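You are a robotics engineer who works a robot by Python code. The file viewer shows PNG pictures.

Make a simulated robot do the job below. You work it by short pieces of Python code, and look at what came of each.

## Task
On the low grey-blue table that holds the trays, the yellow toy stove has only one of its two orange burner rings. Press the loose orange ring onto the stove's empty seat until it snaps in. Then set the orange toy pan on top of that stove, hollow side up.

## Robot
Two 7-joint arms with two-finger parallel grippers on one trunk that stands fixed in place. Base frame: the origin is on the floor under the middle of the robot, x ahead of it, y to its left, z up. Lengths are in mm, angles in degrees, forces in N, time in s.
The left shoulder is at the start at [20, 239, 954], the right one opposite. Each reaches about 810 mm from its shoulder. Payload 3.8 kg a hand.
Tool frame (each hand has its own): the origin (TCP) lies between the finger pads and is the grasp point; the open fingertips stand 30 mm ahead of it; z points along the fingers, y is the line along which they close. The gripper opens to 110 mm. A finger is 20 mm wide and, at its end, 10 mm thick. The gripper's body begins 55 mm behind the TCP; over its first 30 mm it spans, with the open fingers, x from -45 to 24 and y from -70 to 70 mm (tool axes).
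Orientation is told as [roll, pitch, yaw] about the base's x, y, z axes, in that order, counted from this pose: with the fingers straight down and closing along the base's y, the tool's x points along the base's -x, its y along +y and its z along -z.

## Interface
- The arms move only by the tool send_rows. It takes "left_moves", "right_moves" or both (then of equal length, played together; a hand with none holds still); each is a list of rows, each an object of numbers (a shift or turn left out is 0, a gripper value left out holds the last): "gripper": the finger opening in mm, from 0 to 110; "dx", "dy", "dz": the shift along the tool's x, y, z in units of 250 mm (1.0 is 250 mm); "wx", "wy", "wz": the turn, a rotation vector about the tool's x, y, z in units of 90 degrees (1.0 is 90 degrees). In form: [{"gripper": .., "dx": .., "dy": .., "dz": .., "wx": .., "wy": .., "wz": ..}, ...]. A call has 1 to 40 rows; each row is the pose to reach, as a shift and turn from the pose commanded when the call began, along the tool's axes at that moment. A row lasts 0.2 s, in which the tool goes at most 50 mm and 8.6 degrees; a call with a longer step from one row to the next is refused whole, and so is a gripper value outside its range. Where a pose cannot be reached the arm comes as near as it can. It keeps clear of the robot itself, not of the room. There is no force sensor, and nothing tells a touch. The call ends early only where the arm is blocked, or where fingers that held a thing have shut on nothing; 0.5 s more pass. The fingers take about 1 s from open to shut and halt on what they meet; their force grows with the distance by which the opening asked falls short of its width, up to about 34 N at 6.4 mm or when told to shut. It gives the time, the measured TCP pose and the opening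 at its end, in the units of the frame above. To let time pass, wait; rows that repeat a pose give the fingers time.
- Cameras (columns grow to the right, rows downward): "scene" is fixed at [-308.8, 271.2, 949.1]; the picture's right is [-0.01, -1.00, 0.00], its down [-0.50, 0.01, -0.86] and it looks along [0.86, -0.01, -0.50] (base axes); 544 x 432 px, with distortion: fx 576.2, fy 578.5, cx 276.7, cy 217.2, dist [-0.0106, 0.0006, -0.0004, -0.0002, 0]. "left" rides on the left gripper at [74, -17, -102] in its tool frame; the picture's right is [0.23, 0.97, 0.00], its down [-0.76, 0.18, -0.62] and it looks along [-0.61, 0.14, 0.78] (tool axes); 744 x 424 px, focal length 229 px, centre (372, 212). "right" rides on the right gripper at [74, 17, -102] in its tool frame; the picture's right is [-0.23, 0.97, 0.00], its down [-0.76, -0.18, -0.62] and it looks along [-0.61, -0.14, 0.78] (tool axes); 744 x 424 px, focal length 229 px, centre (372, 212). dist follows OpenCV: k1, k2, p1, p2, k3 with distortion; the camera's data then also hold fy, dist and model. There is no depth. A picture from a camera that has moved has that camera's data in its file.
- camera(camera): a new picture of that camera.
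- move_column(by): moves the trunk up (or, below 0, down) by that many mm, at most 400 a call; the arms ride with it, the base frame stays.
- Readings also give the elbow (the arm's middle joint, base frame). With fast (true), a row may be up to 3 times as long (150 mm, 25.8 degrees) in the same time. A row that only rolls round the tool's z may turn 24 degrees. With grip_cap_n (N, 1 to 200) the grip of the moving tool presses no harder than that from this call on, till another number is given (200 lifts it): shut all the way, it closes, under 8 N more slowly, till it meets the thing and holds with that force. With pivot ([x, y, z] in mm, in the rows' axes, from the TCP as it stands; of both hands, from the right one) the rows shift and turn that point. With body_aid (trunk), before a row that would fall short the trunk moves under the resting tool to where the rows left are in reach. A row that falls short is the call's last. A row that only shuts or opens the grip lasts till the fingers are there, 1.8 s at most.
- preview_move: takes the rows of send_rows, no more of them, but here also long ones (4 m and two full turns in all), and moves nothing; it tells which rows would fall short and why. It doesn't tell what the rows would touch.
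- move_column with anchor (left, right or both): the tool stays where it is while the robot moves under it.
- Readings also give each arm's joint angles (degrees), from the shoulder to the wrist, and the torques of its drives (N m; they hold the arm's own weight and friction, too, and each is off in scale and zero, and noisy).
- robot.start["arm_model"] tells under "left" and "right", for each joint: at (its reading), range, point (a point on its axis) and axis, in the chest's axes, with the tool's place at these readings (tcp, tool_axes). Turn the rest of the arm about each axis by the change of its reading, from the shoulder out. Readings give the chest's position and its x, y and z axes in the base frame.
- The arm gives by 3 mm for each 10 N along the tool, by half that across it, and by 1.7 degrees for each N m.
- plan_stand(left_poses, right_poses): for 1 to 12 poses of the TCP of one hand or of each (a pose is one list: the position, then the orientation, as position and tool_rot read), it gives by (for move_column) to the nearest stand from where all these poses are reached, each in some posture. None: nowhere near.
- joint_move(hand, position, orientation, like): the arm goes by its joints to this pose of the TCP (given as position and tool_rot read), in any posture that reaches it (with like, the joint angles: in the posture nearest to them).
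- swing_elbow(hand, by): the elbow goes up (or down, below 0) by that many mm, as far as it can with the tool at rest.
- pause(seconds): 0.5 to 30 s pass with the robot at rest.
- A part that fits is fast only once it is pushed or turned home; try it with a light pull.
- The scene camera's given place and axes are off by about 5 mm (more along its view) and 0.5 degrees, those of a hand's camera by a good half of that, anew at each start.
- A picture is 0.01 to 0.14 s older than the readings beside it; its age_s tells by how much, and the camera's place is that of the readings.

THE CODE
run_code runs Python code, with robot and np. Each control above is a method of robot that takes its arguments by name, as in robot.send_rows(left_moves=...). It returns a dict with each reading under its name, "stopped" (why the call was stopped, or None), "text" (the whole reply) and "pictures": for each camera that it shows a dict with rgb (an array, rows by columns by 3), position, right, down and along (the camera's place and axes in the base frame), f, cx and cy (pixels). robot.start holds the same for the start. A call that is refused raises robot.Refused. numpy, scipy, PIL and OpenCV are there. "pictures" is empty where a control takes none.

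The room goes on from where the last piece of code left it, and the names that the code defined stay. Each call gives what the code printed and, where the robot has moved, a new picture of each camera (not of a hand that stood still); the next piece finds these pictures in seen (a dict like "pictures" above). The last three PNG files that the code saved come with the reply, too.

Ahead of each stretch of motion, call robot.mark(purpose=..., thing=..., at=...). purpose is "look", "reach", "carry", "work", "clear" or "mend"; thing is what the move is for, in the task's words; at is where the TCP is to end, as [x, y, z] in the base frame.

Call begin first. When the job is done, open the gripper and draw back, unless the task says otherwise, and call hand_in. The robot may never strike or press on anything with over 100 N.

Request:
begin()

```text
The code runs in /workdir/runs/start0.
time_s: 0.0
left_position: [294.9, 448.6, 696.9]
left_tool_rot: [0.0, 0.0, 0.0]
left_width: 110.3
left_joint angles: [-20.5, 72.4, 18.7, 122.0, 74.6, -96.4, 25.3]
left_joint torques: [4.09, 11.9, 5.65, 1.67, 0.0, -0.13, -0.02]
left_elbow: [15.7, 546.7, 860.6]
right_position: [484.6, 31.7, 733.3]
right_tool_rot: [-0.1, 0.0, -0.1]
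right_width: 110.0
right_joint angles: [84.6, 3.9, -87.6, 71.1, -95.7, 90.2, -113.0]
right_joint torques: [19.17, -0.02, 6.47, 1.08, 0.27, 0.07, -0.1]
right_elbow: [337.9, -229.9, 926.2]
trunk travel left (down, up): [-51.0, 519.0]
chest position: [-0.0, -0.0, 954.6]
chest axes: [[1.0, 0.0004, 0.0], [-0.0004, 1.0, 0.0], [0.0, 0.0, 1.0]]
at 0 s; pictures: scene, right, left
```

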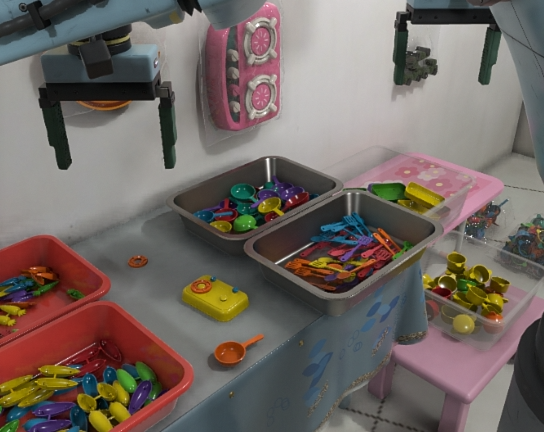

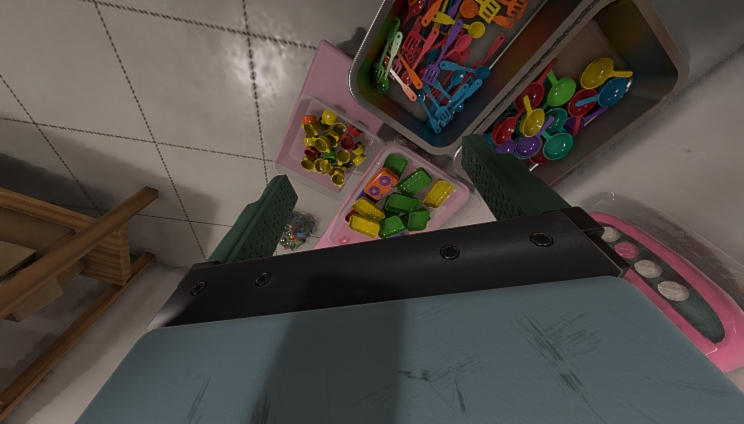

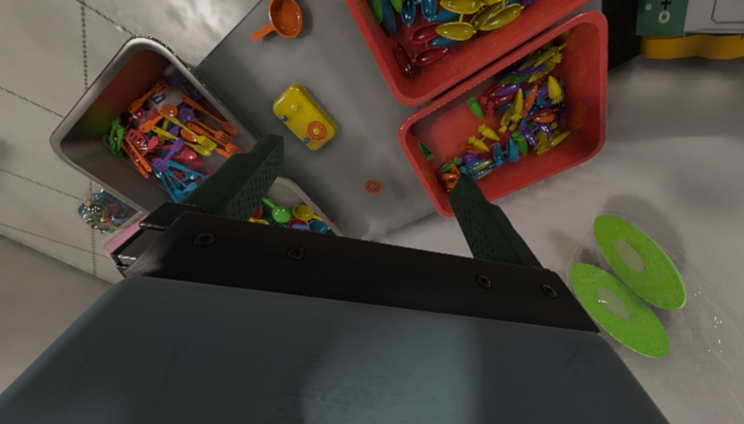

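```python
from PIL import Image
import cv2, json
S=robot.start
print(S.keys())
for k,p in S['pictures'].items():
    print(k,{a:(b if a!='rgb' else b.shape) for a,b in p.items()})
print(S['arm_model'])
def crop(p,box,s,name):
    im=Image.fromarray(np.asarray(p['rgb']).astype(np.uint8)).crop(box)
    im=im.resize((im.width*s,im.height*s),Image.BICUBIC); im.save(name)
crop(S['pictures']['scene'],(110,235,290,385),6,'a.png')
crop(S['pictures']['left'],(230,0,410,210),5,'b.png')
```

```text
dict_keys(['stopped', 'text', 'time_s', 'left_position', 'left_tool_rot', 'left_width', 'left_joint angles', 'left_joint torques', 'left_elbow', 'right_position', 'right_tool_rot', 'right_width', 'right_joint angles', 'right_joint torques', 'right_elbow', 'trunk travel left (down, up)', 'chest position', 'chest axes', 'pictures', 'arm_model'])
scene {'position': array([-308.8,  271.2,  949.1]), 'right': array([-0.0134, -0.9999,  0.    ]), 'down': array([-0.5028,  0.0067, -0.8644]), 'along': array([ 0.8643, -0.0116, -0.5028]), 'f': 576.2, 'cx': 276.7, 'cy': 217.2, 'fy': 578.5, 'dist': array([-0.0106,  0.0006, -0.0004, -0.0002,  0.    ]), 'model': 'radial', 'age_s': 0.041, 'rgb': (432, 544, 3)}
right {'position': array([411.5,  48.3, 837. ]), 'right': array([ 2.265e-01,  9.740e-01, -2.000e-04]), 'down': array([ 0.7606, -0.1768,  0.6247]), 'along': array([ 0.6084, -0.1416, -0.7808]), 'f': 228.8, 'cx': 372.0, 'cy': 212.0, 'age_s': 0.028, 'rgb': (424, 744, 3)}
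left {'position': array([223.5, 432.4, 799.8]), 'right': array([-2.272e-01,  9.739e-01,  3.000e-04]), 'down': array([0.7614, 0.1774, 0.6236]), 'along': array([ 0.6072,  0.1418, -0.7818]), 'f': 228.8, 'cx': 372.0, 'cy': 212.0, 'age_s': 0.051, 'rgb': (424, 744, 3)}
{'left': {'at': [-20.51, 72.41, 18.69, 122.04, 74.58, -96.39, 25.25], 'range': [[-66.0, 170.0], [-23.0, 147.0], [-147.0, 147.0], [2.0, 144.0], [-164.0, 164.0], [-115.0, 115.0], [-172.0, 172.0]], 'point': [[20.0, 169.8, 0.0], [20.0, 238.8, 0.0], [9.8, 331.0, -27.4], [15.3, 549.0, -92.6], [113.8, 534.1, -89.8], [295.7, 448.3, -67.3], [295.7, 448.3, -122.3]], 'axis': [[0.0, -1.0, 0.0], [0.9366, 0.0, -0.3504], [0.1059, -0.9532, 0.2831], [-0.0164, -0.2863, -0.958], [-0.899, 0.4236, -0.1112], [-0.4263, -0.9046, 0.0001], [0.0001, 0.0001, 1.0]], 'slides': [False, False, False, False, False, False, False], 'tcp': [295.7, 448.3, -257.3], 'tool_axes': [[-1.0, -0.0004, 0.0001], [-0.0004, 1.0, -0.0001], [-0.0001, -0.0001, -1.0]]}, 'right': {'at': [84.63, 3.94, -87.59, 71.11, -95.73, 90.19, -112.97], 'range': [[-66.0, 170.0], [-23.0, 147.0], [-147.0, 147.0], [2.0, 144.0], [-164.0, 164.0], [-115.0, 115.0], [-172.0, 172.0]], 'point': [[20.0, -169.8, 0.0], [20.0, -238.8, 0.0], [116.1, -245.5, -9.0], [342.4, -231.5, -29.1], [406.6, -155.3, -31.7], [485.5, 31.1, -31.0], [485.5, 31.1, -86.0]], 'axis': [[0.0, -1.0, 0.0], [-0.0936, 0.0, -0.9956], [0.9933, -0.0688, -0.0934], [0.0906, -0.0419, 0.995], [0.39, 0.9208, 0.0033], [-0.9208, 0.39, 0.0], [0.0, 0.0, -1.0]], 'slides': [False, False, False, False, False, False, False], 'tcp': [485.5, 31.1, -221.0], 'tool_axes': [[-1.0, -0.0004, 0.0], [-0.0004, 1.0, 0.0], [0.0, 0.0, -1.0]]}}
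at 0 s; pictures: a.png, b.png
```

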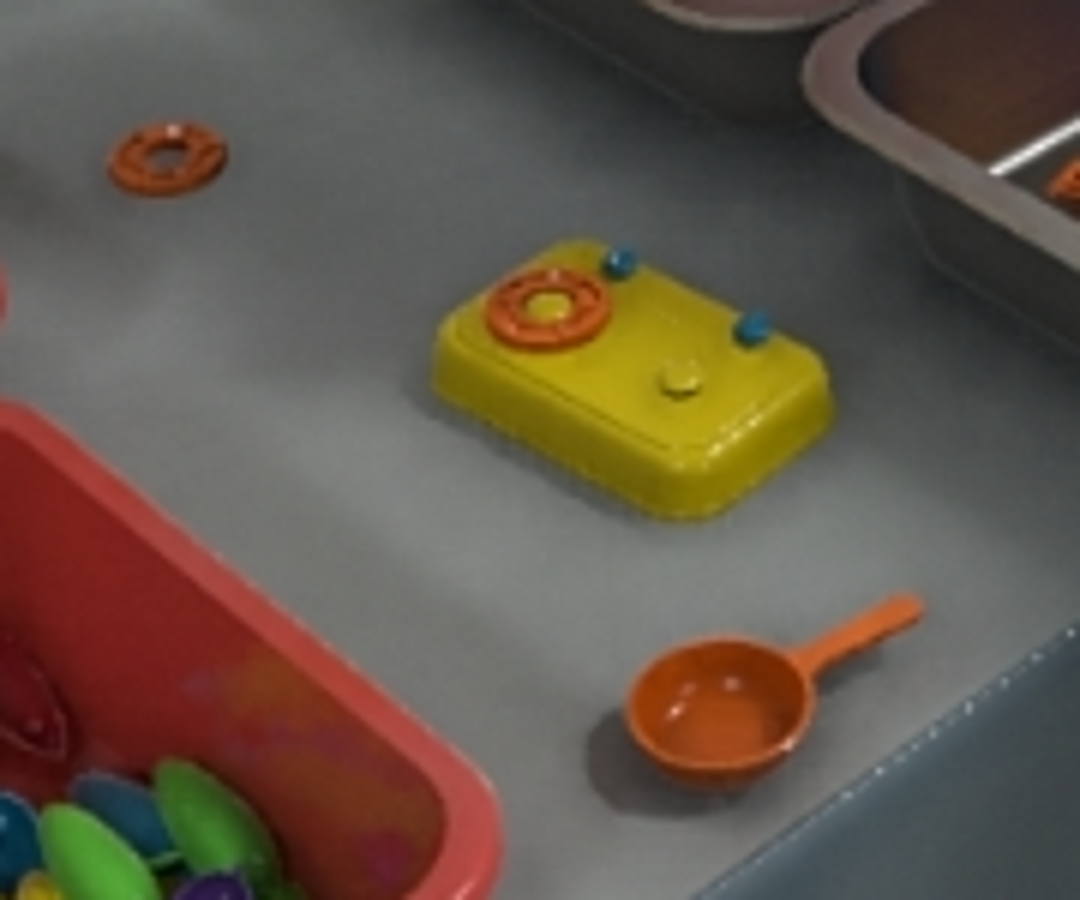

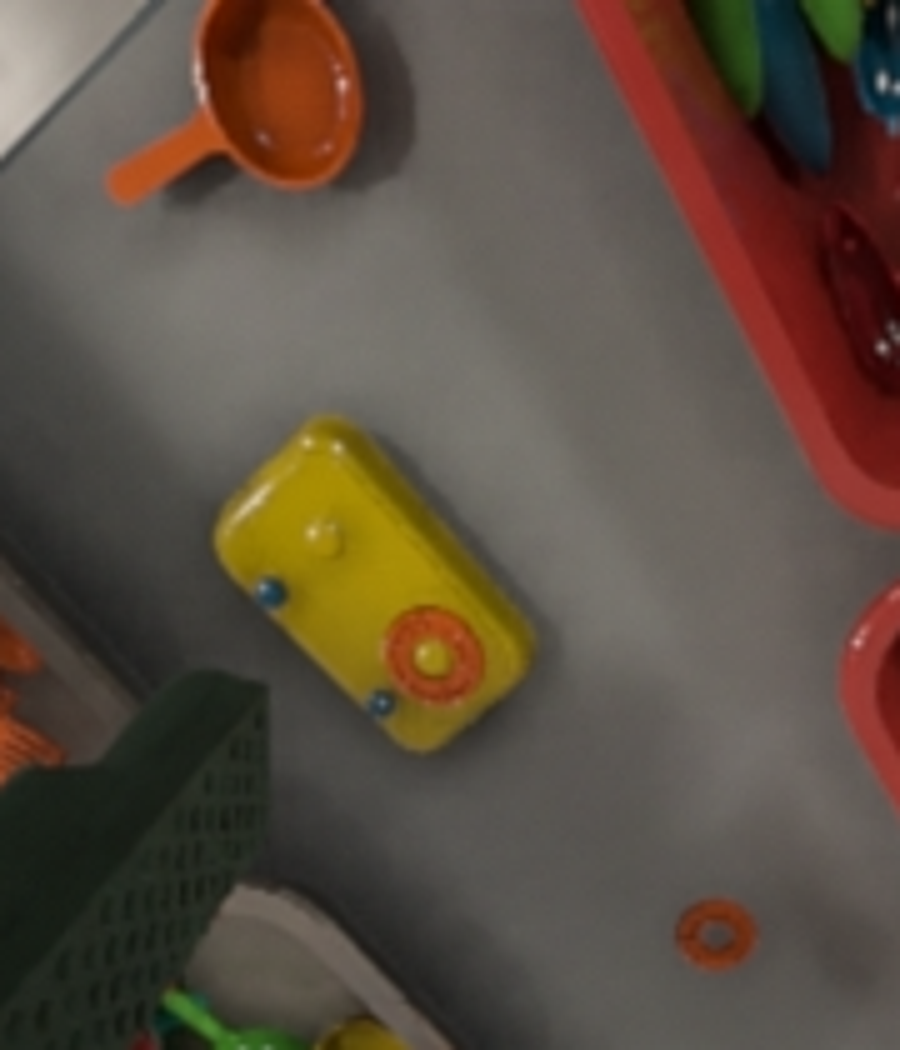

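```python
def ray(p,u,v):
    fx=p['f']; fy=p.get('fy',fx)
    if 'dist' in p:
        K=np.array([[fx,0,p['cx']],[0,fy,p['cy']],[0,0,1.]])
        x,y=cv2.undistortPoints(np.array([[[u,v]]],float),K,np.array(p['dist'],float))[0,0]
    else: x,y=(u-p['cx'])/fx,(v-p['cy'])/fy
    d=np.array(p['right'])*x+np.array(p['down'])*y+np.array(p['along'])
    return np.array(p['position'],float),d/np.linalg.norm(d)
def proj(p,P):
    d=np.array(P,float)-p['position']; fx=p['f']; fy=p.get('fy',fx)
    x,y=d@p['right']/(d@p['along']),d@p['down']/(d@p['along'])
    if 'dist' in p:
        k1,k2,p1,p2,k3=p['dist']; r2=x*x+y*y; g=1+k1*r2+k2*r2*r2
        x,y=x*g+2*p1*x*y+p2*(r2+2*x*x), y*g+p1*(r2+2*y*y)+2*p2*x*y
    return np.array([p['cx']+fx*x,p['cy']+fy*y]).T
def tri(*rs):
    A=np.zeros((3,3));b=np.zeros(3)
    for o,d in rs:
        M=np.eye(3)-np.outer(d,d);A+=M;b+=M@o
    P=np.linalg.solve(A,b)
    return P,[round(float(np.linalg.norm(np.cross(P-o,d))),2) for o,d in rs]
def onz(p,u,v,z):
    o,d=ray(p,u,v); return o+d*(z-o[2])/d[2]
np.set_printoptions(precision=2,suppress=True)
sc=S['pictures']['scene'];lf=S['pictures']['left']
A=lambda x,y:(110+x/6-.5,235+y/6-.5)
B=lambda x,y:(230+x/5-.5,y/5-.5)
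pts={'ring':((167,156),(716,934)),'peg':((680,373),(323,537)),'ring2':((548,305),(434,655)),'knob1':((619,262),(381,704)),'knob2':((753,327),(271,593)),'panrim':((720,703),(279,83)),'hend':((912,604),(118,187))}
for k,(a,b) in pts.items():
    print(k,*tri(ray(sc,*A(*a)),ray(lf,*B(*b))))
```

```text
ring [450.94 484.75 429.  ] [2.1, 2.1]
peg [335.74 340.19 444.77] [2.15, 2.15]
ring2 [363.08 374.09 444.33] [2.34, 2.34]
knob1 [383.7  358.59 441.8 ] [2.14, 2.14]
knob2 [356.52 324.33 441.95] [2.35, 2.35]
panrim [235.68 325.47 435.78] [2.09, 2.09]
hend [265.68 285.38 435.47] [2.32, 2.32]
at 0 s; pictures: none, as the robot has not moved
```

```python
crop(sc,(0,0,544,432),2,'a.png')
crop(lf,(300,0,744,424),3,'b.png')
for uv in [(372,240),(436,214)]: print('table back edge L',onz(lf,*uv,425))
for uv in [(110,236),(165,207),(80,250)]: print('table back edge S',onz(sc,*uv,425))
print(tri(ray(sc,109,285),ray(lf,402,130)))
print(tri(ray(sc,193,375),ray(lf,349,0)))
print(tri(ray(sc,50,236),ray(lf,445,214)))
print(robot.plan_stand(left_poses=[[451,485,455,0,0,0],[336,340,470,0,0,0],[250,305,455,0,0,37]]))
```

```text
table back edge L [595.59 519.27 425.  ]
table back edge L [489.2  633.14 425.  ]
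table back edge S [532.03 545.73 425.  ]
table back edge S [632.58 467.02 425.  ]
table back edge S [489.17 585.04 425.  ]
(array([321.86, 494.18, 477.94]), [4.2, 4.2])
(array([206.49, 383.3 , 421.52]), [16.03, 16.03])
(array([444.51, 613.27, 481.82]), [4.48, 4.48])
{'stopped': None, 'text': 'by: 0.0', 'by': 0.0, 'pictures': {}}
at 0 s; pictures: scene, a.png, b.png
```

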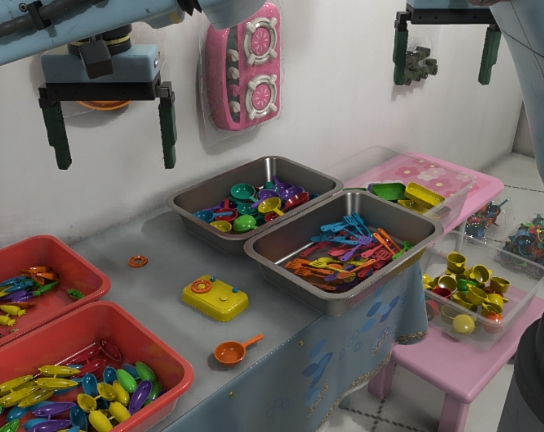

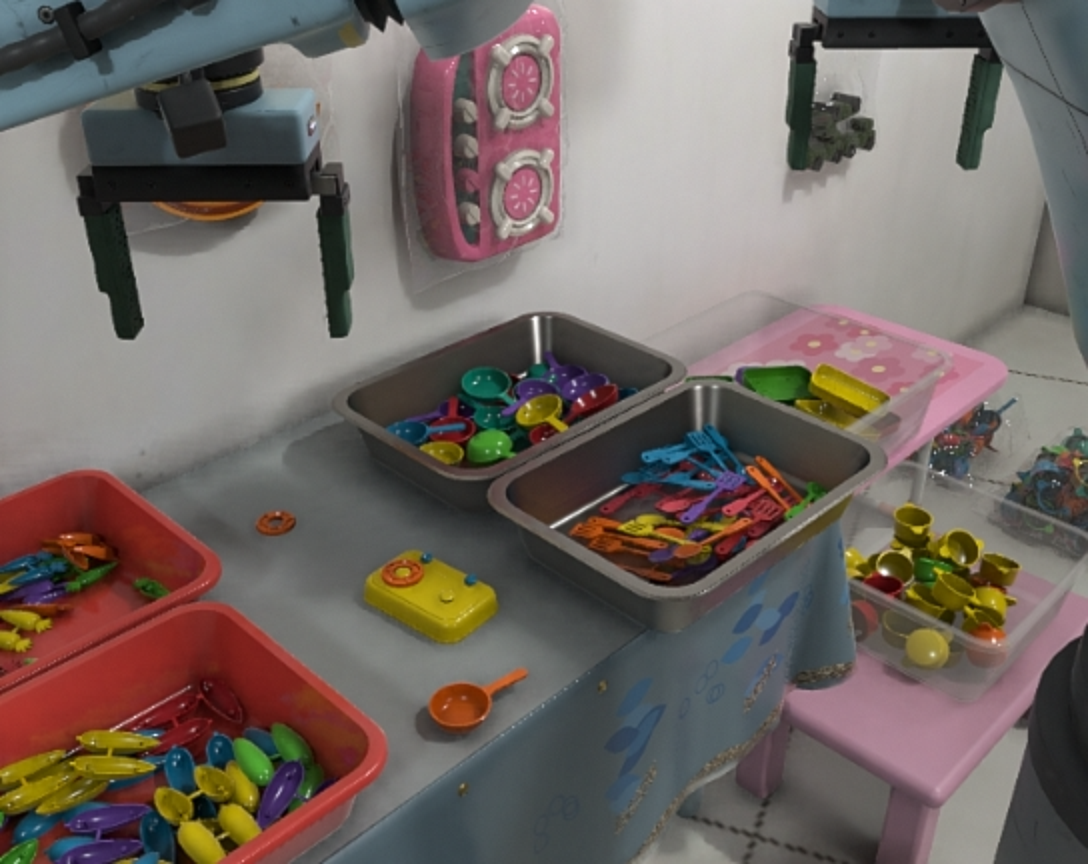

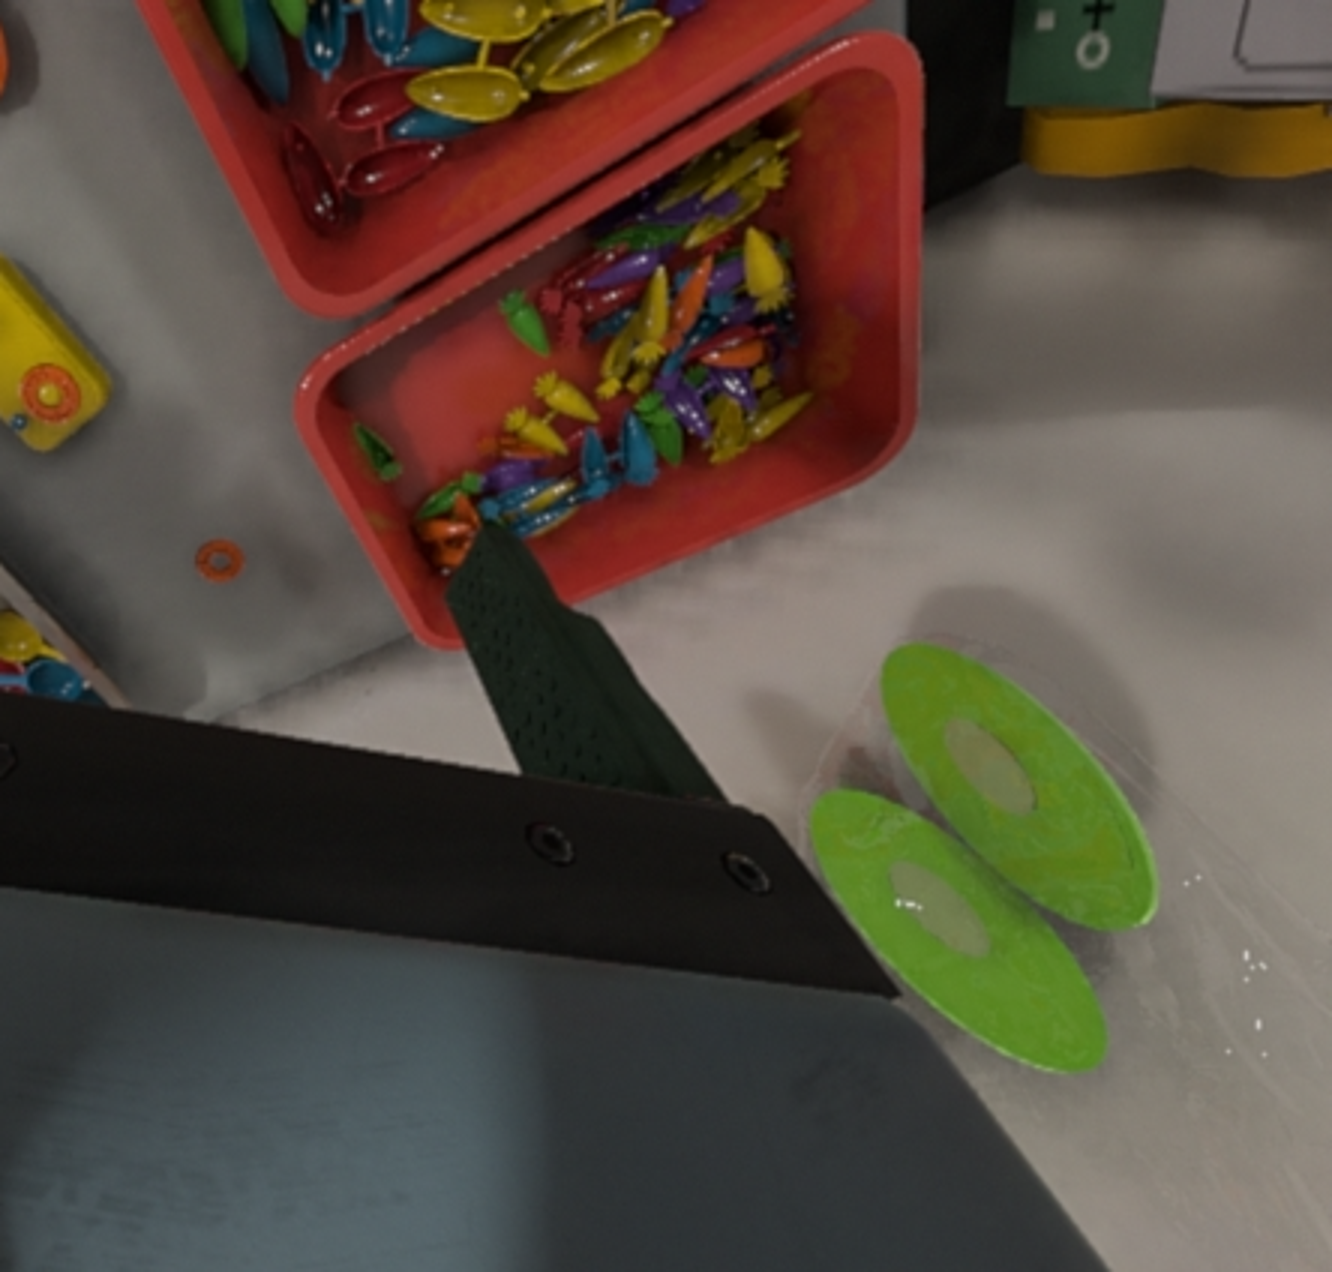

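```python
from scipy.spatial.transform import Rotation as Ro, Slerp
from scipy.interpolate import make_interp_spline, PchipInterpolator
R0=np.diag([-1.,1,-1])
def Rof(rpy): return Ro.from_euler('xyz',rpy,degrees=True).as_matrix()@R0
cmd={'p':np.array(S['left_position'],float),'r':np.array([0.,0,0]),'g':110.}
def mkrows(poses):
    Rc=Rof(cmd['r']); rows=[]
    for q in poses:
        d=Rc.T@(np.array(q[:3])-cmd['p'])/250
        w=Ro.from_matrix(Rc.T@Rof(q[3:6])).as_rotvec(degrees=True)/90
        r=dict(dx=d[0],dy=d[1],dz=d[2],wx=w[0],wy=w[1],wz=w[2])
        if len(q)>6 and q[6] is not None: r['gripper']=q[6]
        rows.append({k:float(v) for k,v in r.items()})
    return rows
def bez(ctrl,rpy,n,g=None):
    P=[cmd['p']]+[np.array(c,float) for c in ctrl]; out=[]
    for i in range(1,n+1):
        t=i/n; s=0.5*t+0.5*(3*t*t-2*t**3)
        Q=P
        while len(Q)>1: Q=[a+(b-a)*s for a,b in zip(Q[:-1],Q[1:])]
        out.append(list(Q[0])+list(cmd['r']+(np.array(rpy,float)-cmd['r'])*s)+[g])
    return out
log=[]
def go(poses,**kw):
    r=robot.send_rows(left_moves=mkrows(poses),**kw)
    cmd['p']=np.array(poses[-1][:3],float); cmd['r']=np.array(poses[-1][3:6],float)
    log.append(r)
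    print('stopped',r['stopped'],'cmd',cmd['p'],'pos',r['left_position'],r['left_tool_rot'],'w',r['left_width'],'\n q',r['left_joint angles'],'tau',r['left_joint torques'],'elbow',r['left_elbow'],'chest',r.get('chest position'))
    return r
pl=bez([[400,460,680],[436,468,560]],[0,0,45],9,g=52)
print(robot.preview_move(left_moves=mkrows(pl+[[451,485,455,0,0,45]]))['text'])
```

```text
every row is in reach
at 0 s; pictures: scene
```

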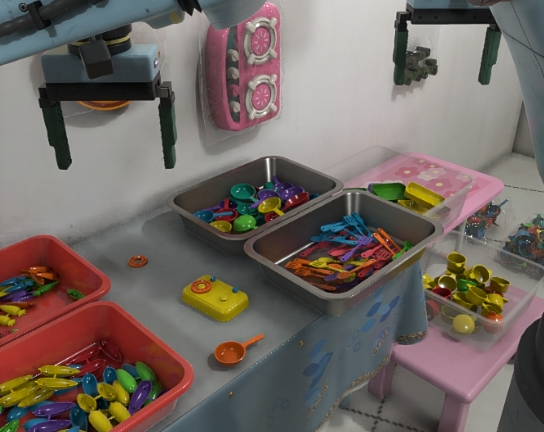

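```python
robot.mark(purpose='reach',thing='loose orange ring',at=[451,485,456])
r=go(bez([[385,452,640],[432,464,545]],[0,0,45],8,g=52))
```

```text
stopped None cmd [432. 464. 545.] pos [432.3, 463.9, 544.5] [0.2, 0.1, 45.2] w 52.3 
 q [23.7, 47.6, -22.5, 77.9, 51.1, -89.3, 50.8] tau [8.26, 10.31, 4.75, 3.87, 0.0, -0.03, -0.09] elbow [137.9, 469.7, 759.9] chest [-0.0, -0.0, 954.6]
at 2 s; pictures: scene, left
```

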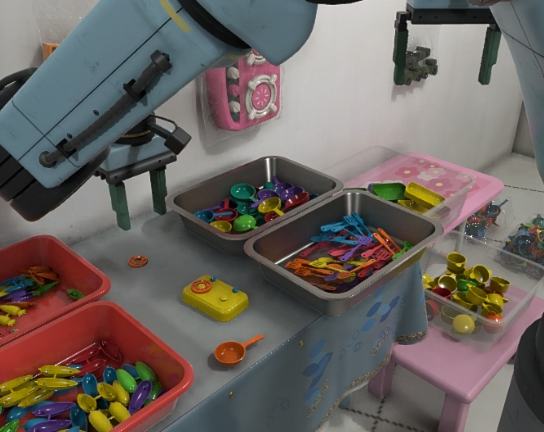

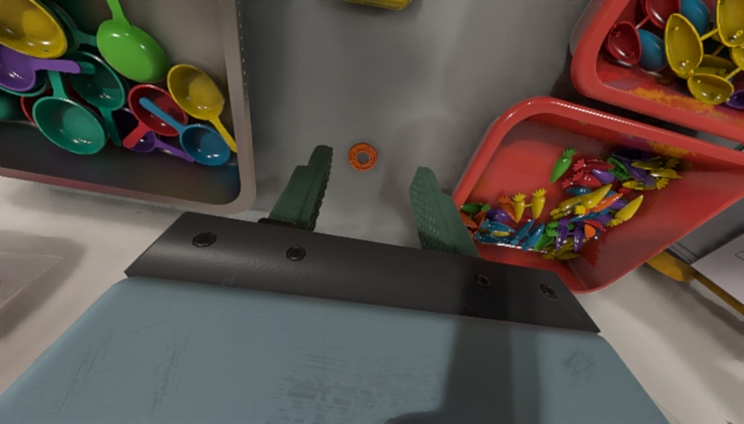

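```python
L1=seen['left'];S1=seen['scene'];r1=log[-1]
def toolpt(r,v): return np.array(r['left_position'])+Rof(r['left_tool_rot'])@np.array(v,float)
from PIL import ImageDraw
def cropm(p,box,s,name,marks=[]):
    im=Image.fromarray(np.asarray(p['rgb']).astype(np.uint8)).crop(box)
    im=im.resize((im.width*s,im.height*s),Image.BICUBIC); d=ImageDraw.Draw(im)
    for P in marks:
        u,v=proj(p,P); x,y=(u+.5-box[0])*s,(v+.5-box[1])*s
        d.ellipse((x-2,y-2,x+2,y+2),fill=(0,255,255))
    im.save(name)
def tips(r):
    w=r['left_width']/2
    return [toolpt(r,(x,s*(w+t),30)) for x in(-10,0,10) for s in(-1,1) for t in (0,10)]
cropm(L1,(280,125,460,245),7,'a.png',tips(r1))
cropm(S1,(95,170,185,280),10,'b.png',tips(r1))
def omask(p,box):
    a=np.asarray(p['rgb']).astype(np.float32)[box[1]:box[3],box[0]:box[2]]
    return a[...,0]-a[...,1]
def ringfit(p,box,thr=None):
    m=omask(p,box); s=8
    m=cv2.resize(m,None,fx=s,fy=s,interpolation=cv2.INTER_CUBIC)
    if thr is None: thr=np.percentile(m[m>m.max()*.5],50)*.5
    cs,_=cv2.findContours((m>thr).astype(np.uint8),cv2.RETR_LIST,cv2.CHAIN_APPROX_NONE)
    cs=sorted(cs,key=cv2.contourArea,reverse=True)[:2]
    cs=[((c[:,0]+.5)/s-.5+box[:2]).astype(np.float32) for c in cs]
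    return [cv2.fitEllipse(c) for c in cs if len(c)>5],cs
e0,c0=ringfit(lf,(360,174,388,200));e1,c1=ringfit(L1,(342,136,384,176));es,cs_=ringfit(sc,(122,250,154,274))
print(e0,e1,es,sep='\n')
print(tri(ray(lf,*e0[0][0]),ray(L1,*e1[0][0])))
print(tri(ray(sc,*es[0][0]),ray(L1,*e1[0][0])))
print(tri(ray(sc,*es[0][0]),ray(lf,*e0[0][0])))
print({k:v for k,v in L1.items() if k!='rgb'})
for p,r in((lf,S),(L1,r1)):
    R=Rof(r['left_tool_rot']); print(R.T@(p['position']-np.array(r['left_position'])),R.T@p['along']*100)
```

```text
[((372.9670715332031, 186.51852416992188), (14.790307998657227, 16.329273223876953), 83.45478057861328), ((372.9052734375, 186.6952667236328), (4.1804304122924805, 5.204761505126953), 96.61217498779297)]
[((362.419921875, 156.72781372070312), (27.7706356048584, 29.5451602935791), 98.0991439819336), ((362.54296875, 157.20953369140625), (10.198542594909668, 11.808505058288574), 94.57569122314453)]
[((137.19090270996094, 261.0710144042969), (12.114062309265137, 19.829723358154297), 79.45881652832031), ((137.52285766601562, 260.74566650390625), (2.8763327598571777, 4.799346446990967), 76.69999694824219)]
(array([459.81, 489.33, 413.54]), [0.39, 0.39])
(array([456.49, 484.64, 424.66]), [0.17, 0.17])
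(array([452.74, 485.66, 426.67]), [2.14, 2.14])
{'position': array([395.2, 401.9, 646.5]), 'right': array([-0.85,  0.52,  0.01]), 'down': array([0.41, 0.66, 0.62]), 'along': array([ 0.32,  0.53, -0.78]), 'f': 228.8, 'cx': 372.0, 'cy': 212.0, 'age_s': 0.019}
[  71.4  -16.2 -102.9] [-60.72  14.18  78.18]
[  70.31  -17.01 -101.94] [-60.57  14.31  78.27]
at 2 s; pictures: a.png, b.png
```

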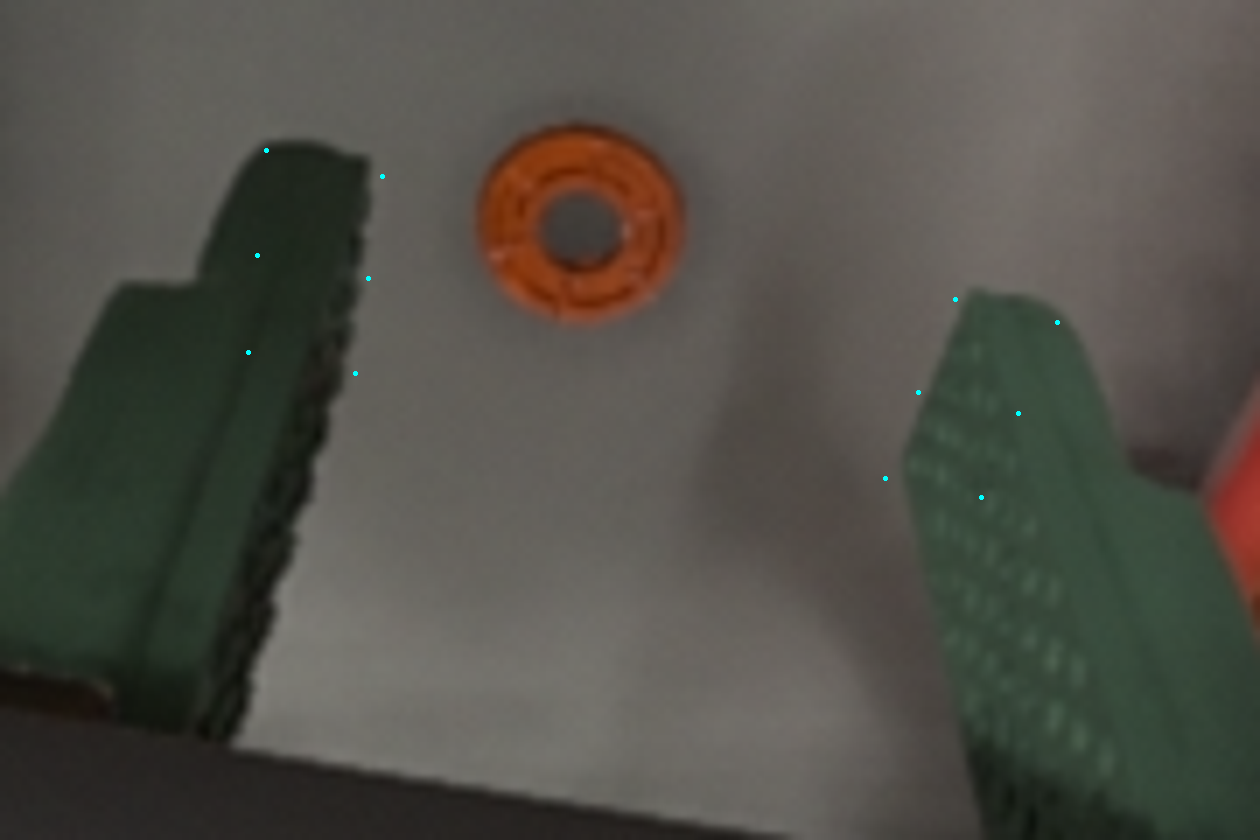

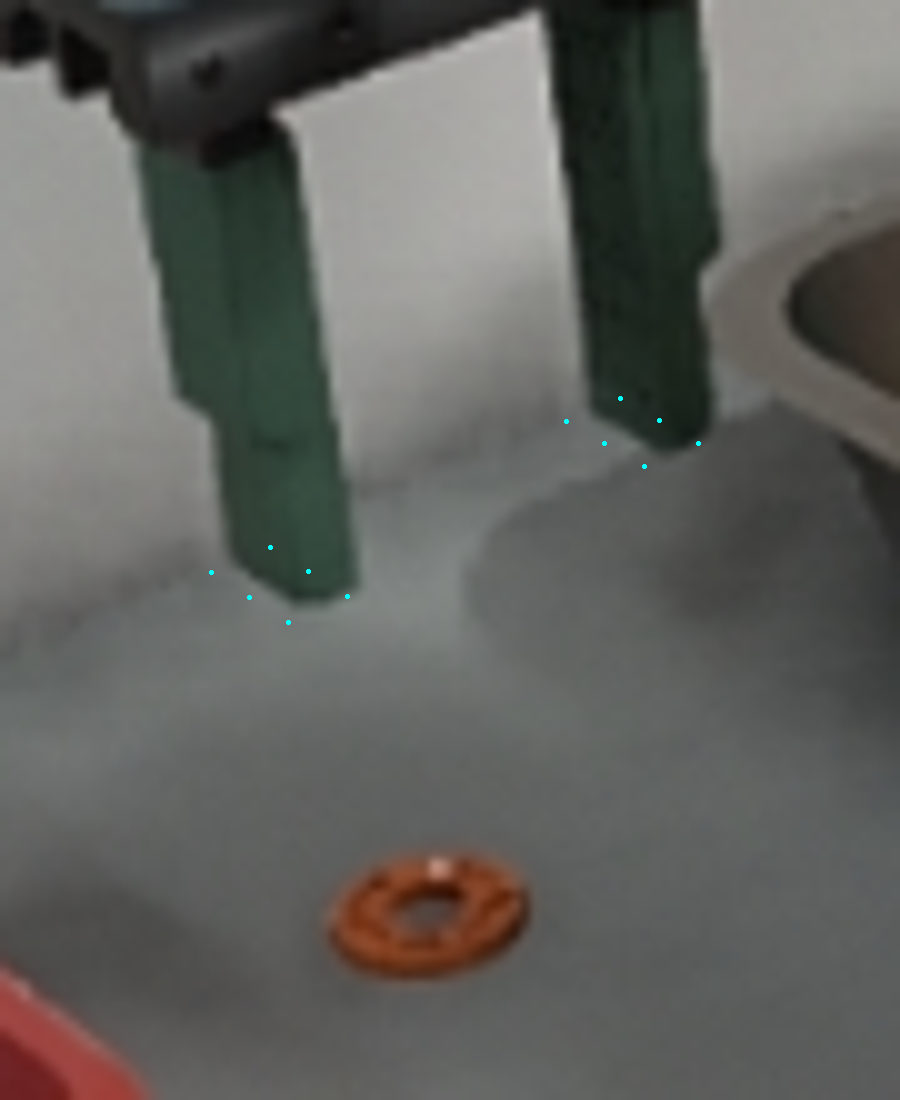

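```python
def warp(p,x0,x1,y0,y1,z,s=2):
    xs=np.arange(x1,x0,-1/s);ys=np.arange(y1,y0,-1/s)
    X,Y=np.meshgrid(xs,ys,indexing='ij')
    P=np.stack([X.ravel(),Y.ravel(),np.full(X.size,z)],1)
    uv=proj(p,P).reshape(*X.shape,2).astype(np.float32)
    return cv2.remap(np.asarray(p['rgb']).astype(np.uint8),uv[...,0],uv[...,1],cv2.INTER_CUBIC)
W=[warp(p,180,680,220,740,425,1.4) for p in(lf,L1)]
Image.fromarray(np.hstack(W)).save('a.png')
cropm(lf,(240,115,310,185),12,'b.png',tips(S))
cropm(lf,(430,155,500,225),12,'c.png',tips(S))
for i in range(3):
    c=robot.camera(camera='left'); p=c['pictures']['left']; print(p['position'],p['along']*100,c.get('left_position'),c.get('left_tool_rot'),c.get('left_joint torques'))
```

```text
[395.2 401.9 646.5] [ 32.24  53.16 -78.33] None None None
[395.2 401.9 646.5] [ 32.24  53.16 -78.33] None None None
[395.2 401.9 646.5] [ 32.24  53.16 -78.33] None None None
at 2 s; pictures: a.png, b.png, c.png
```

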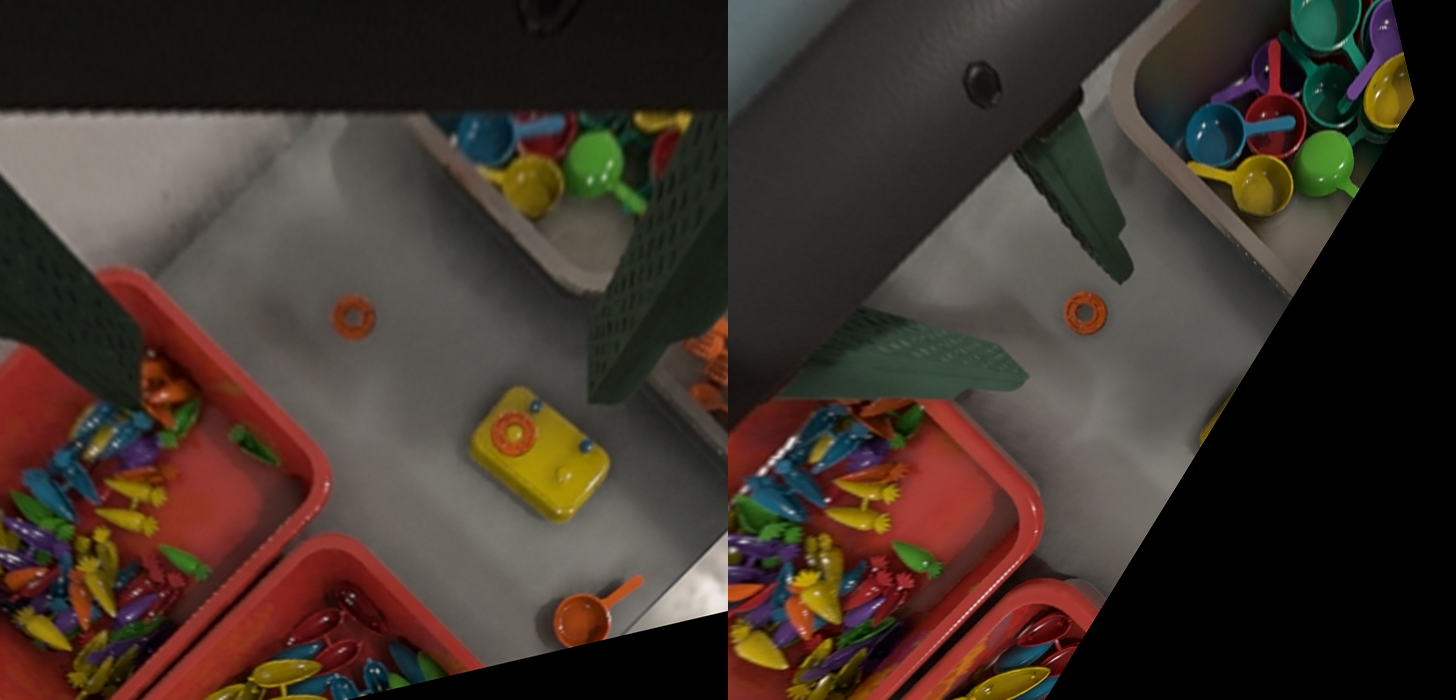

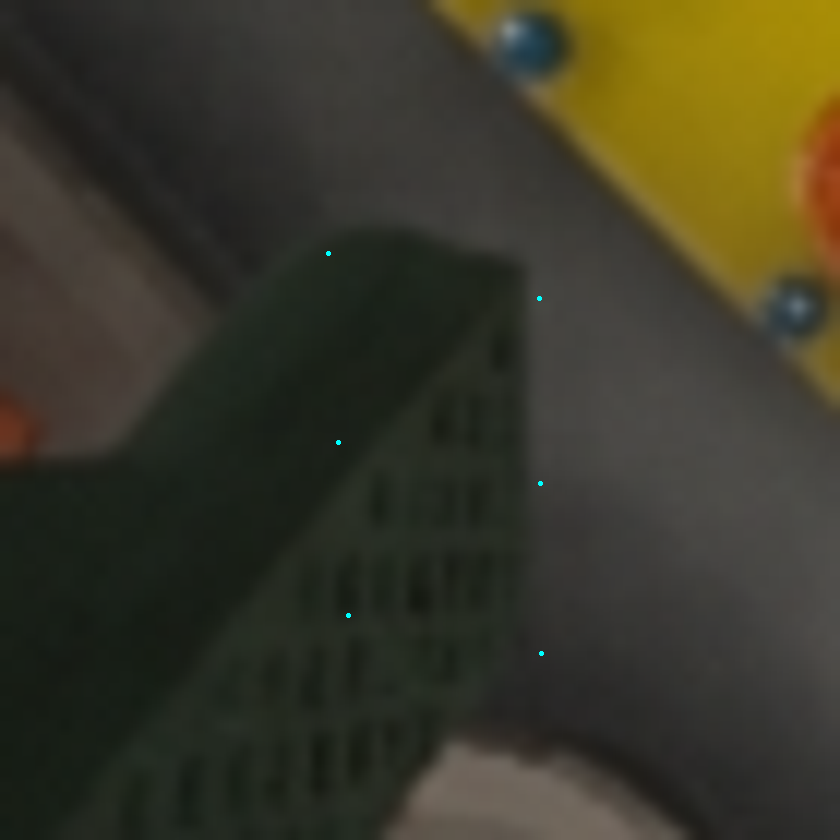

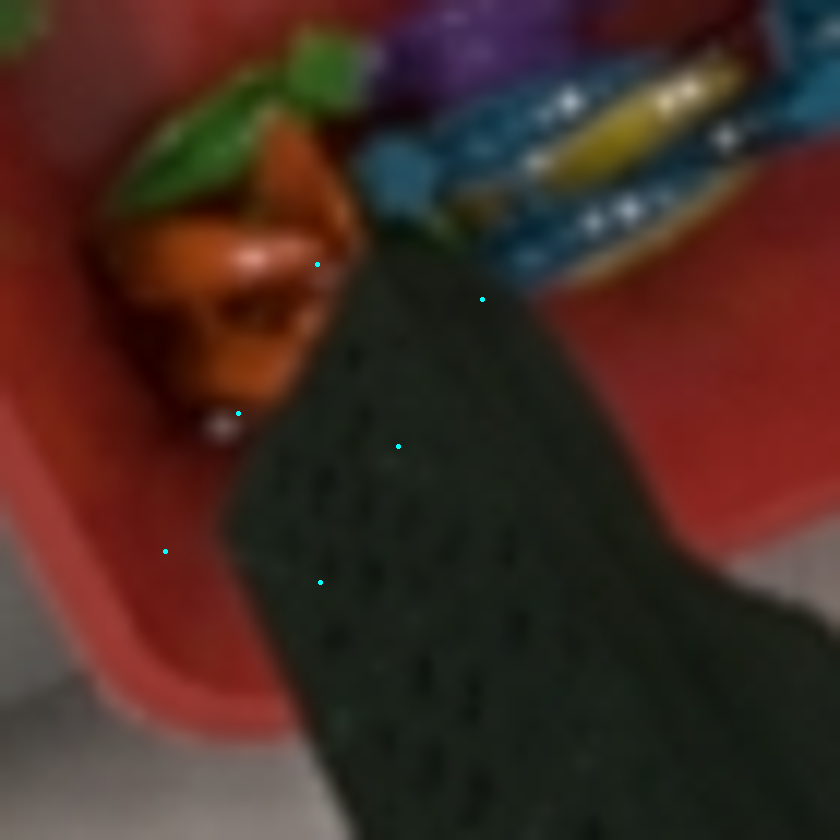

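```python
from scipy.optimize import least_squares
def camR(p): 
    M=np.stack([p['right'],p['down'],p['along']],1); u,_,vt=np.linalg.svd(M); return u@vt
views={'L0':(lf,S),'L1':(L1,r1)}
def px(box,s,x,y): return np.array([box[0]+x/s-.5,box[1]+y/s-.5])
# fingertip inner corners: (cam, view, x, side, pixel)
fobs=[('h','L0',10,-1,px((240,115),12,527,262)),('h','L0',-10,-1,px((240,115),12,530,625)),
      ('h','L0',10,1,px((430,155),12,376,228)),('h','L0',-10,1,px((430,155),12,217,525)),
      ('h','L1',10,-1,px((280,125),7,372,157)),('h','L1',10,1,px((280,125),7,969,288)),('h','L1',-10,1,px((280,125),7,902,463)),
      ('s','L1',10,1,px((95,170),10,360,592)),('s','L1',-10,-1,px((95,170),10,590,407)),('s','L1',10,-1,px((95,170),10,666,454))]
obs={'ring':[('L0',e0[0][0]),('L1',e1[0][0]),('S',es[0][0])]}
for k,(a,b) in pts.items():
    if k!='ring': obs[k]=[('S',A(*a)),('L0',B(*b))]
def match(pa,pb,X,Y,z,h=14,sr=10,s=3):
    a=warp(pa,X-h,X+h,Y-h,Y+h,z,s);b=warp(pb,X-h-sr,X+h+sr,Y-h-sr,Y+h+sr,z,s)
    m=cv2.matchTemplate(b,a,cv2.TM_CCOEFF_NORMED);_,sc_,_,(j,i)=cv2.minMaxLoc(m)
    return proj(pa,[X,Y,z]),proj(pb,[X+sr-i/s,Y+sr-j/s,z]),sc_,(sr-i/s,sr-j/s)
for n,(c,rw) in dict(gc=(183,562),yc1=(130,520),yc2=(138,490),yp=(533,186),gp=(594,162),bp=(485,140),yc3=(45,635)).items():
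    ua,ub,q,d=match(lf,L1,680-rw/1.4,740-c/1.4,425,h=22); print(n,round(q,2),d)
    obs[n]=[('L0',ua),('L1',ub)]
def BA(verbose=True):
    global cams,PT,mount,tp
    names=list(obs); vn=list(views)
    mt=np.mean([Rof(r['left_tool_rot']).T@(p['position']-np.array(r['left_position'])) for p,r in views.values()],0)
    mR=Ro.from_matrix([Rof(r['left_tool_rot']).T@camR(p) for p,r in views.values()]).mean().as_matrix()
    def build(x):
        C={};T={}
        Rm=Ro.from_rotvec(x[3:6],degrees=True).as_matrix()@mR; tm=mt+x[:3]
        Rs=Ro.from_rotvec(x[9:12],degrees=True).as_matrix()@camR(sc)
        C['S']=dict(sc,position=sc['position']+x[6:9],right=Rs[:,0],down=Rs[:,1],along=Rs[:,2])
        for i,k in enumerate(vn):
            p,r=views[k]; e=x[13+6*i:19+6*i]
            Rt=Ro.from_rotvec(e[3:],degrees=True).as_matrix()@Rof(r['left_tool_rot']); t=np.array(r['left_position'])+e[:3]
            Rc=Rt@Rm; C[k]=dict(p,position=t+Rt@tm,right=Rc[:,0],down=Rc[:,1],along=Rc[:,2]); T[k]=(Rt,t)
        return C,T,(Rm,tm)
    n0=13+6*len(vn)
    C,_,_=build(np.zeros(n0))
    P0=np.array([tri(*[ray(C[v],*uv) for v,uv in obs[k]])[0] for k in names])
    def res(x):
        C,T,_=build(x); o=[x[:3]/2.5,x[3:6]/.3,x[6:9]/5,x[9:12]/.5,[x[12]/1]]
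        for i in range(len(vn)): o+= [x[13+6*i:16+6*i]/.35,x[16+6*i:19+6*i]/.12]
        for c,v,xx,sd,uv in fobs:
            Rt,t=T[v]; P=t+Rt@np.array([xx,sd*(views[v][1]['left_width']/2+x[12]),30])
            o.append((proj(C['S' if c=='s' else v],P)-uv)/.6)
        for j,k in enumerate(names):
            for v,uv in obs[k]: o.append((proj(C[v],x[n0+3*j:n0+3*j+3])-uv)/(.25 if k in('ring','knob1','knob2','ring2') else .6))
        return np.concatenate(o)
    s=least_squares(res,np.r_[np.zeros(n0),P0.ravel()],loss='soft_l1',f_scale=2)
    cov=np.linalg.inv(s.jac.T@s.jac); sd=np.sqrt(np.diag(cov))
    cams,tp,mount=build(s.x); PT={k:s.x[n0+3*j:n0+3*j+3] for j,k in enumerate(names)}
    print('cost',s.cost,len(s.fun)-len(s.x),'mount',mount[1],s.x[3:6],'scene',s.x[6:12],'pad',s.x[12])
    for j,k in enumerate(names): print(k,PT[k],sd[n0+3*j:n0+3*j+3])
    return s
s=BA(); print(s.fun)
```

```text
gc 0.83 (1.333333333333334, -2.333333333333334)
yc1 0.79 (-0.3333333333333339, -1.0)
yc2 0.87 (-0.3333333333333339, -1.333333333333334)
yp 0.7 (0.6666666666666661, -1.333333333333334)
gp 0.86 (0.6666666666666661, -2.333333333333334)
bp 0.75 (-0.3333333333333339, -1.0)
yc3 0.58 (-10.0, 10.0)
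cost 5.520106155866614 36 mount [  69.52  -16.93 -102.22] [-0.08 -0.21  0.21] scene [-0.31  3.52 -0.36  0.11  0.12 -0.15] pad 1.1206618182553143
ring [459.23 487.92 420.56] [0.78 0.69 1.21]
peg [338.17 341.4  441.76] [1.45 0.97 2.19]
ring2 [366.05 375.34 440.95] [1.11 0.69 1.61]
knob1 [386.56 359.72 438.62] [1.23 0.72 1.69]
knob2 [358.91 325.43 439.06] [1.18 0.83 1.81]
panrim [237.65 326.96 432.64] [1.05 1.08 2.17]
hend [267.58 286.69 432.56] [1.17 1.21 2.27]
gc [281.95 608.41 426.13] [0.99 1.32 1.88]
yc1 [311.37 644.55 428.96] [1.   1.58 1.99]
yc2 [332.47 638.75 428.86] [0.98 1.65 2.05]
yp [546.06 359.6  429.48] [ 7.96  2.42 11.04]
gp [561.67 316.39 430.79] [7.62 3.9  9.63]
bp [568.31 394.   440.61] [11.95  1.16 13.92]
yc3 [230.77 697.04 441.09] [1.16 1.64 2.04]
[-0.53 -0.13  0.08 -0.28 -0.7   0.71 -0.06  0.7  -0.07  0.23  0.23 -0.3
  1.12  0.18  0.02  0.13  0.12 -0.14 -0.06 -0.18 -0.06 -0.12 -0.04 -0.15
  0.34 -0.18 -0.21  0.07 -0.37 -0.85  0.96 -0.39  0.27  0.31 -0.21  0.8
 -0.89 -0.03  0.22 -0.26 -0.51 -0.39  0.1   0.05 -0.18 -0.08  0.05  0.18
  0.25  0.4   0.16  0.08 -0.04  0.08 -0.03 -0.19  0.09 -0.22  0.06  0.34
 -0.18  0.39 -0.13 -0.23  0.14 -0.26  0.1   0.01 -0.01  0.01 -0.   -0.24
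  0.14 -0.25  0.1  -0.15 -0.2  -0.01  0.17 -0.1  -0.17 -0.02  0.15 -0.17
 -0.31 -0.04  0.25  0.44  0.01 -0.1  -0.1   0.03 -0.02 -0.01  0.    0.02
  0.02 -0.   -0.01  0.54  0.95  0.1  -0.89]
at 2 s; pictures: none, as the robot has not moved
```

```python
del obs['yc3']
robot.mark(purpose='reach',thing='loose orange ring',at=[459,488,450])
r2=go(bez([[457,486,505],[459.2,488,471]],[0,0,45],5))
```

```text
stopped None cmd [459.2 488.  471. ] pos [458.7, 488.7, 472.1] [-0.1, 0.1, 45.0] w 52.3 
 q [31.6, 38.9, -26.0, 51.8, 46.9, -77.0, 37.9] tau [9.65, 9.53, 3.47, 4.1, -0.07, -0.07, 0.01] elbow [179.0, 431.1, 749.0] chest [0.1, -0.0, 954.6]
at 3 s; pictures: scene, left
```

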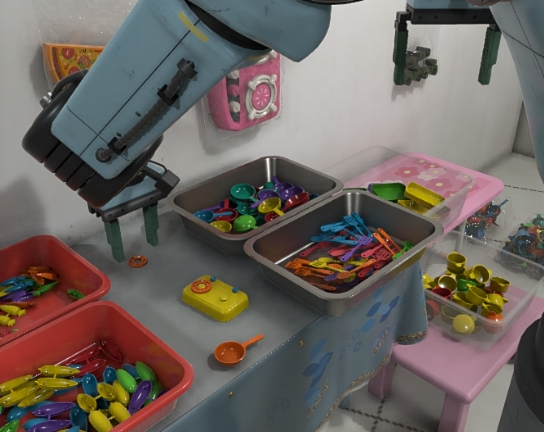

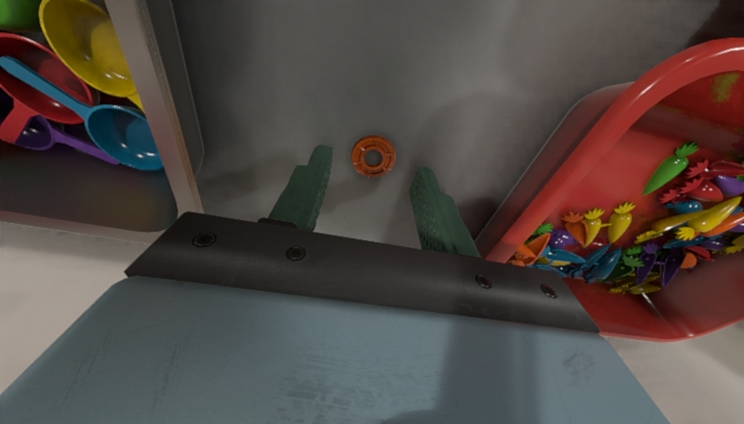

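```python
def avg(cam,n=6):
    ps=[robot.camera(camera=cam)['pictures'][cam] for i in range(n)]
    return dict(ps[-1],rgb=np.mean([np.asarray(p['rgb'],float) for p in ps],0))
L2=avg('left');S2=avg('scene');views['L2']=(L2,r2)
e2,c2=ringfit(L2,(345,128,402,186));print(e2)
obs['ring'].append(('L2',e2[0][0]))
s=BA()
cropm(cams['L2'],(335,120,415,195),13,'a.png')
cropm(dict(cams['S'],rgb=S2['rgb']),(100,220,170,280),14,'b.png',tips(r2))
for v,c in (('L0',c0),('L1',c1),('L2',c2),('S',cs_)):
    for cc in c:
        P=np.array([onz(cams[v],*uv,PT['ring'][2]) for uv in cc]); print(v,cv2.fitEllipse(P[:,:2].astype(np.float32)))
```

```text
[((372.84967041015625, 155.82562255859375), (41.272823333740234, 44.725921630859375), 80.73165893554688), ((372.735595703125, 157.27899169921875), (15.448570251464844, 17.91768455505371), 90.51741027832031)]
cost 4.892348687883855 37 mount [  69.47  -17.19 -102.13] [-0.19 -0.2   0.17] scene [-0.14  3.02 -0.51  0.17  0.12 -0.12] pad 1.1055149140771698
ring [458.83 488.21 420.93] [0.51 0.55 1.16]
peg [338.11 341.67 441.8 ] [1.4  0.9  2.19]
ring2 [365.94 375.62 441.05] [1.04 0.6  1.61]
knob1 [386.44 360.03 438.69] [1.16 0.62 1.69]
knob2 [358.86 325.73 439.08] [1.11 0.75 1.81]
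panrim [237.68 327.17 432.65] [0.99 1.03 2.16]
hend [267.63 286.95 432.51] [1.11 1.15 2.25]
gc [281.76 608.56 426.74] [0.93 1.3  1.79]
yc1 [311.14 644.69 429.55] [0.93 1.57 1.91]
yc2 [332.23 638.92 429.4 ] [0.9  1.63 1.97]
yp [544.47 360.35 431.08] [ 7.78  2.28 10.82]
gp [560.   317.49 432.19] [7.53 3.78 9.52]
bp [567.22 394.4  441.34] [11.71  1.03 13.68]
L0 ((459.17266845703125, 488.313232421875), (31.708206176757812, 33.97721862792969), 95.4294204711914)
L0 ((459.22943115234375, 488.211669921875), (9.50177001953125, 10.22388744354248), 168.92337036132812)
L1 ((459.2420349121094, 488.6154479980469), (31.244916915893555, 31.714326858520508), 135.40538024902344)
L1 ((459.1383972167969, 488.6671142578125), (11.643965721130371, 12.519219398498535), 57.49724578857422)
L2 ((459.330078125, 489.05224609375), (31.598159790039062, 32.383453369140625), 94.11397552490234)
L2 ((459.5352478027344, 489.2703857421875), (11.965543746948242, 12.932652473449707), 56.78849411010742)
S ((459.1934814453125, 488.35992431640625), (30.95476722717285, 35.204139709472656), 101.3879623413086)
S ((459.83441162109375, 487.990234375), (7.401549816131592, 8.478657722473145), 89.52558898925781)
at 3 s; pictures: a.png, b.png
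```

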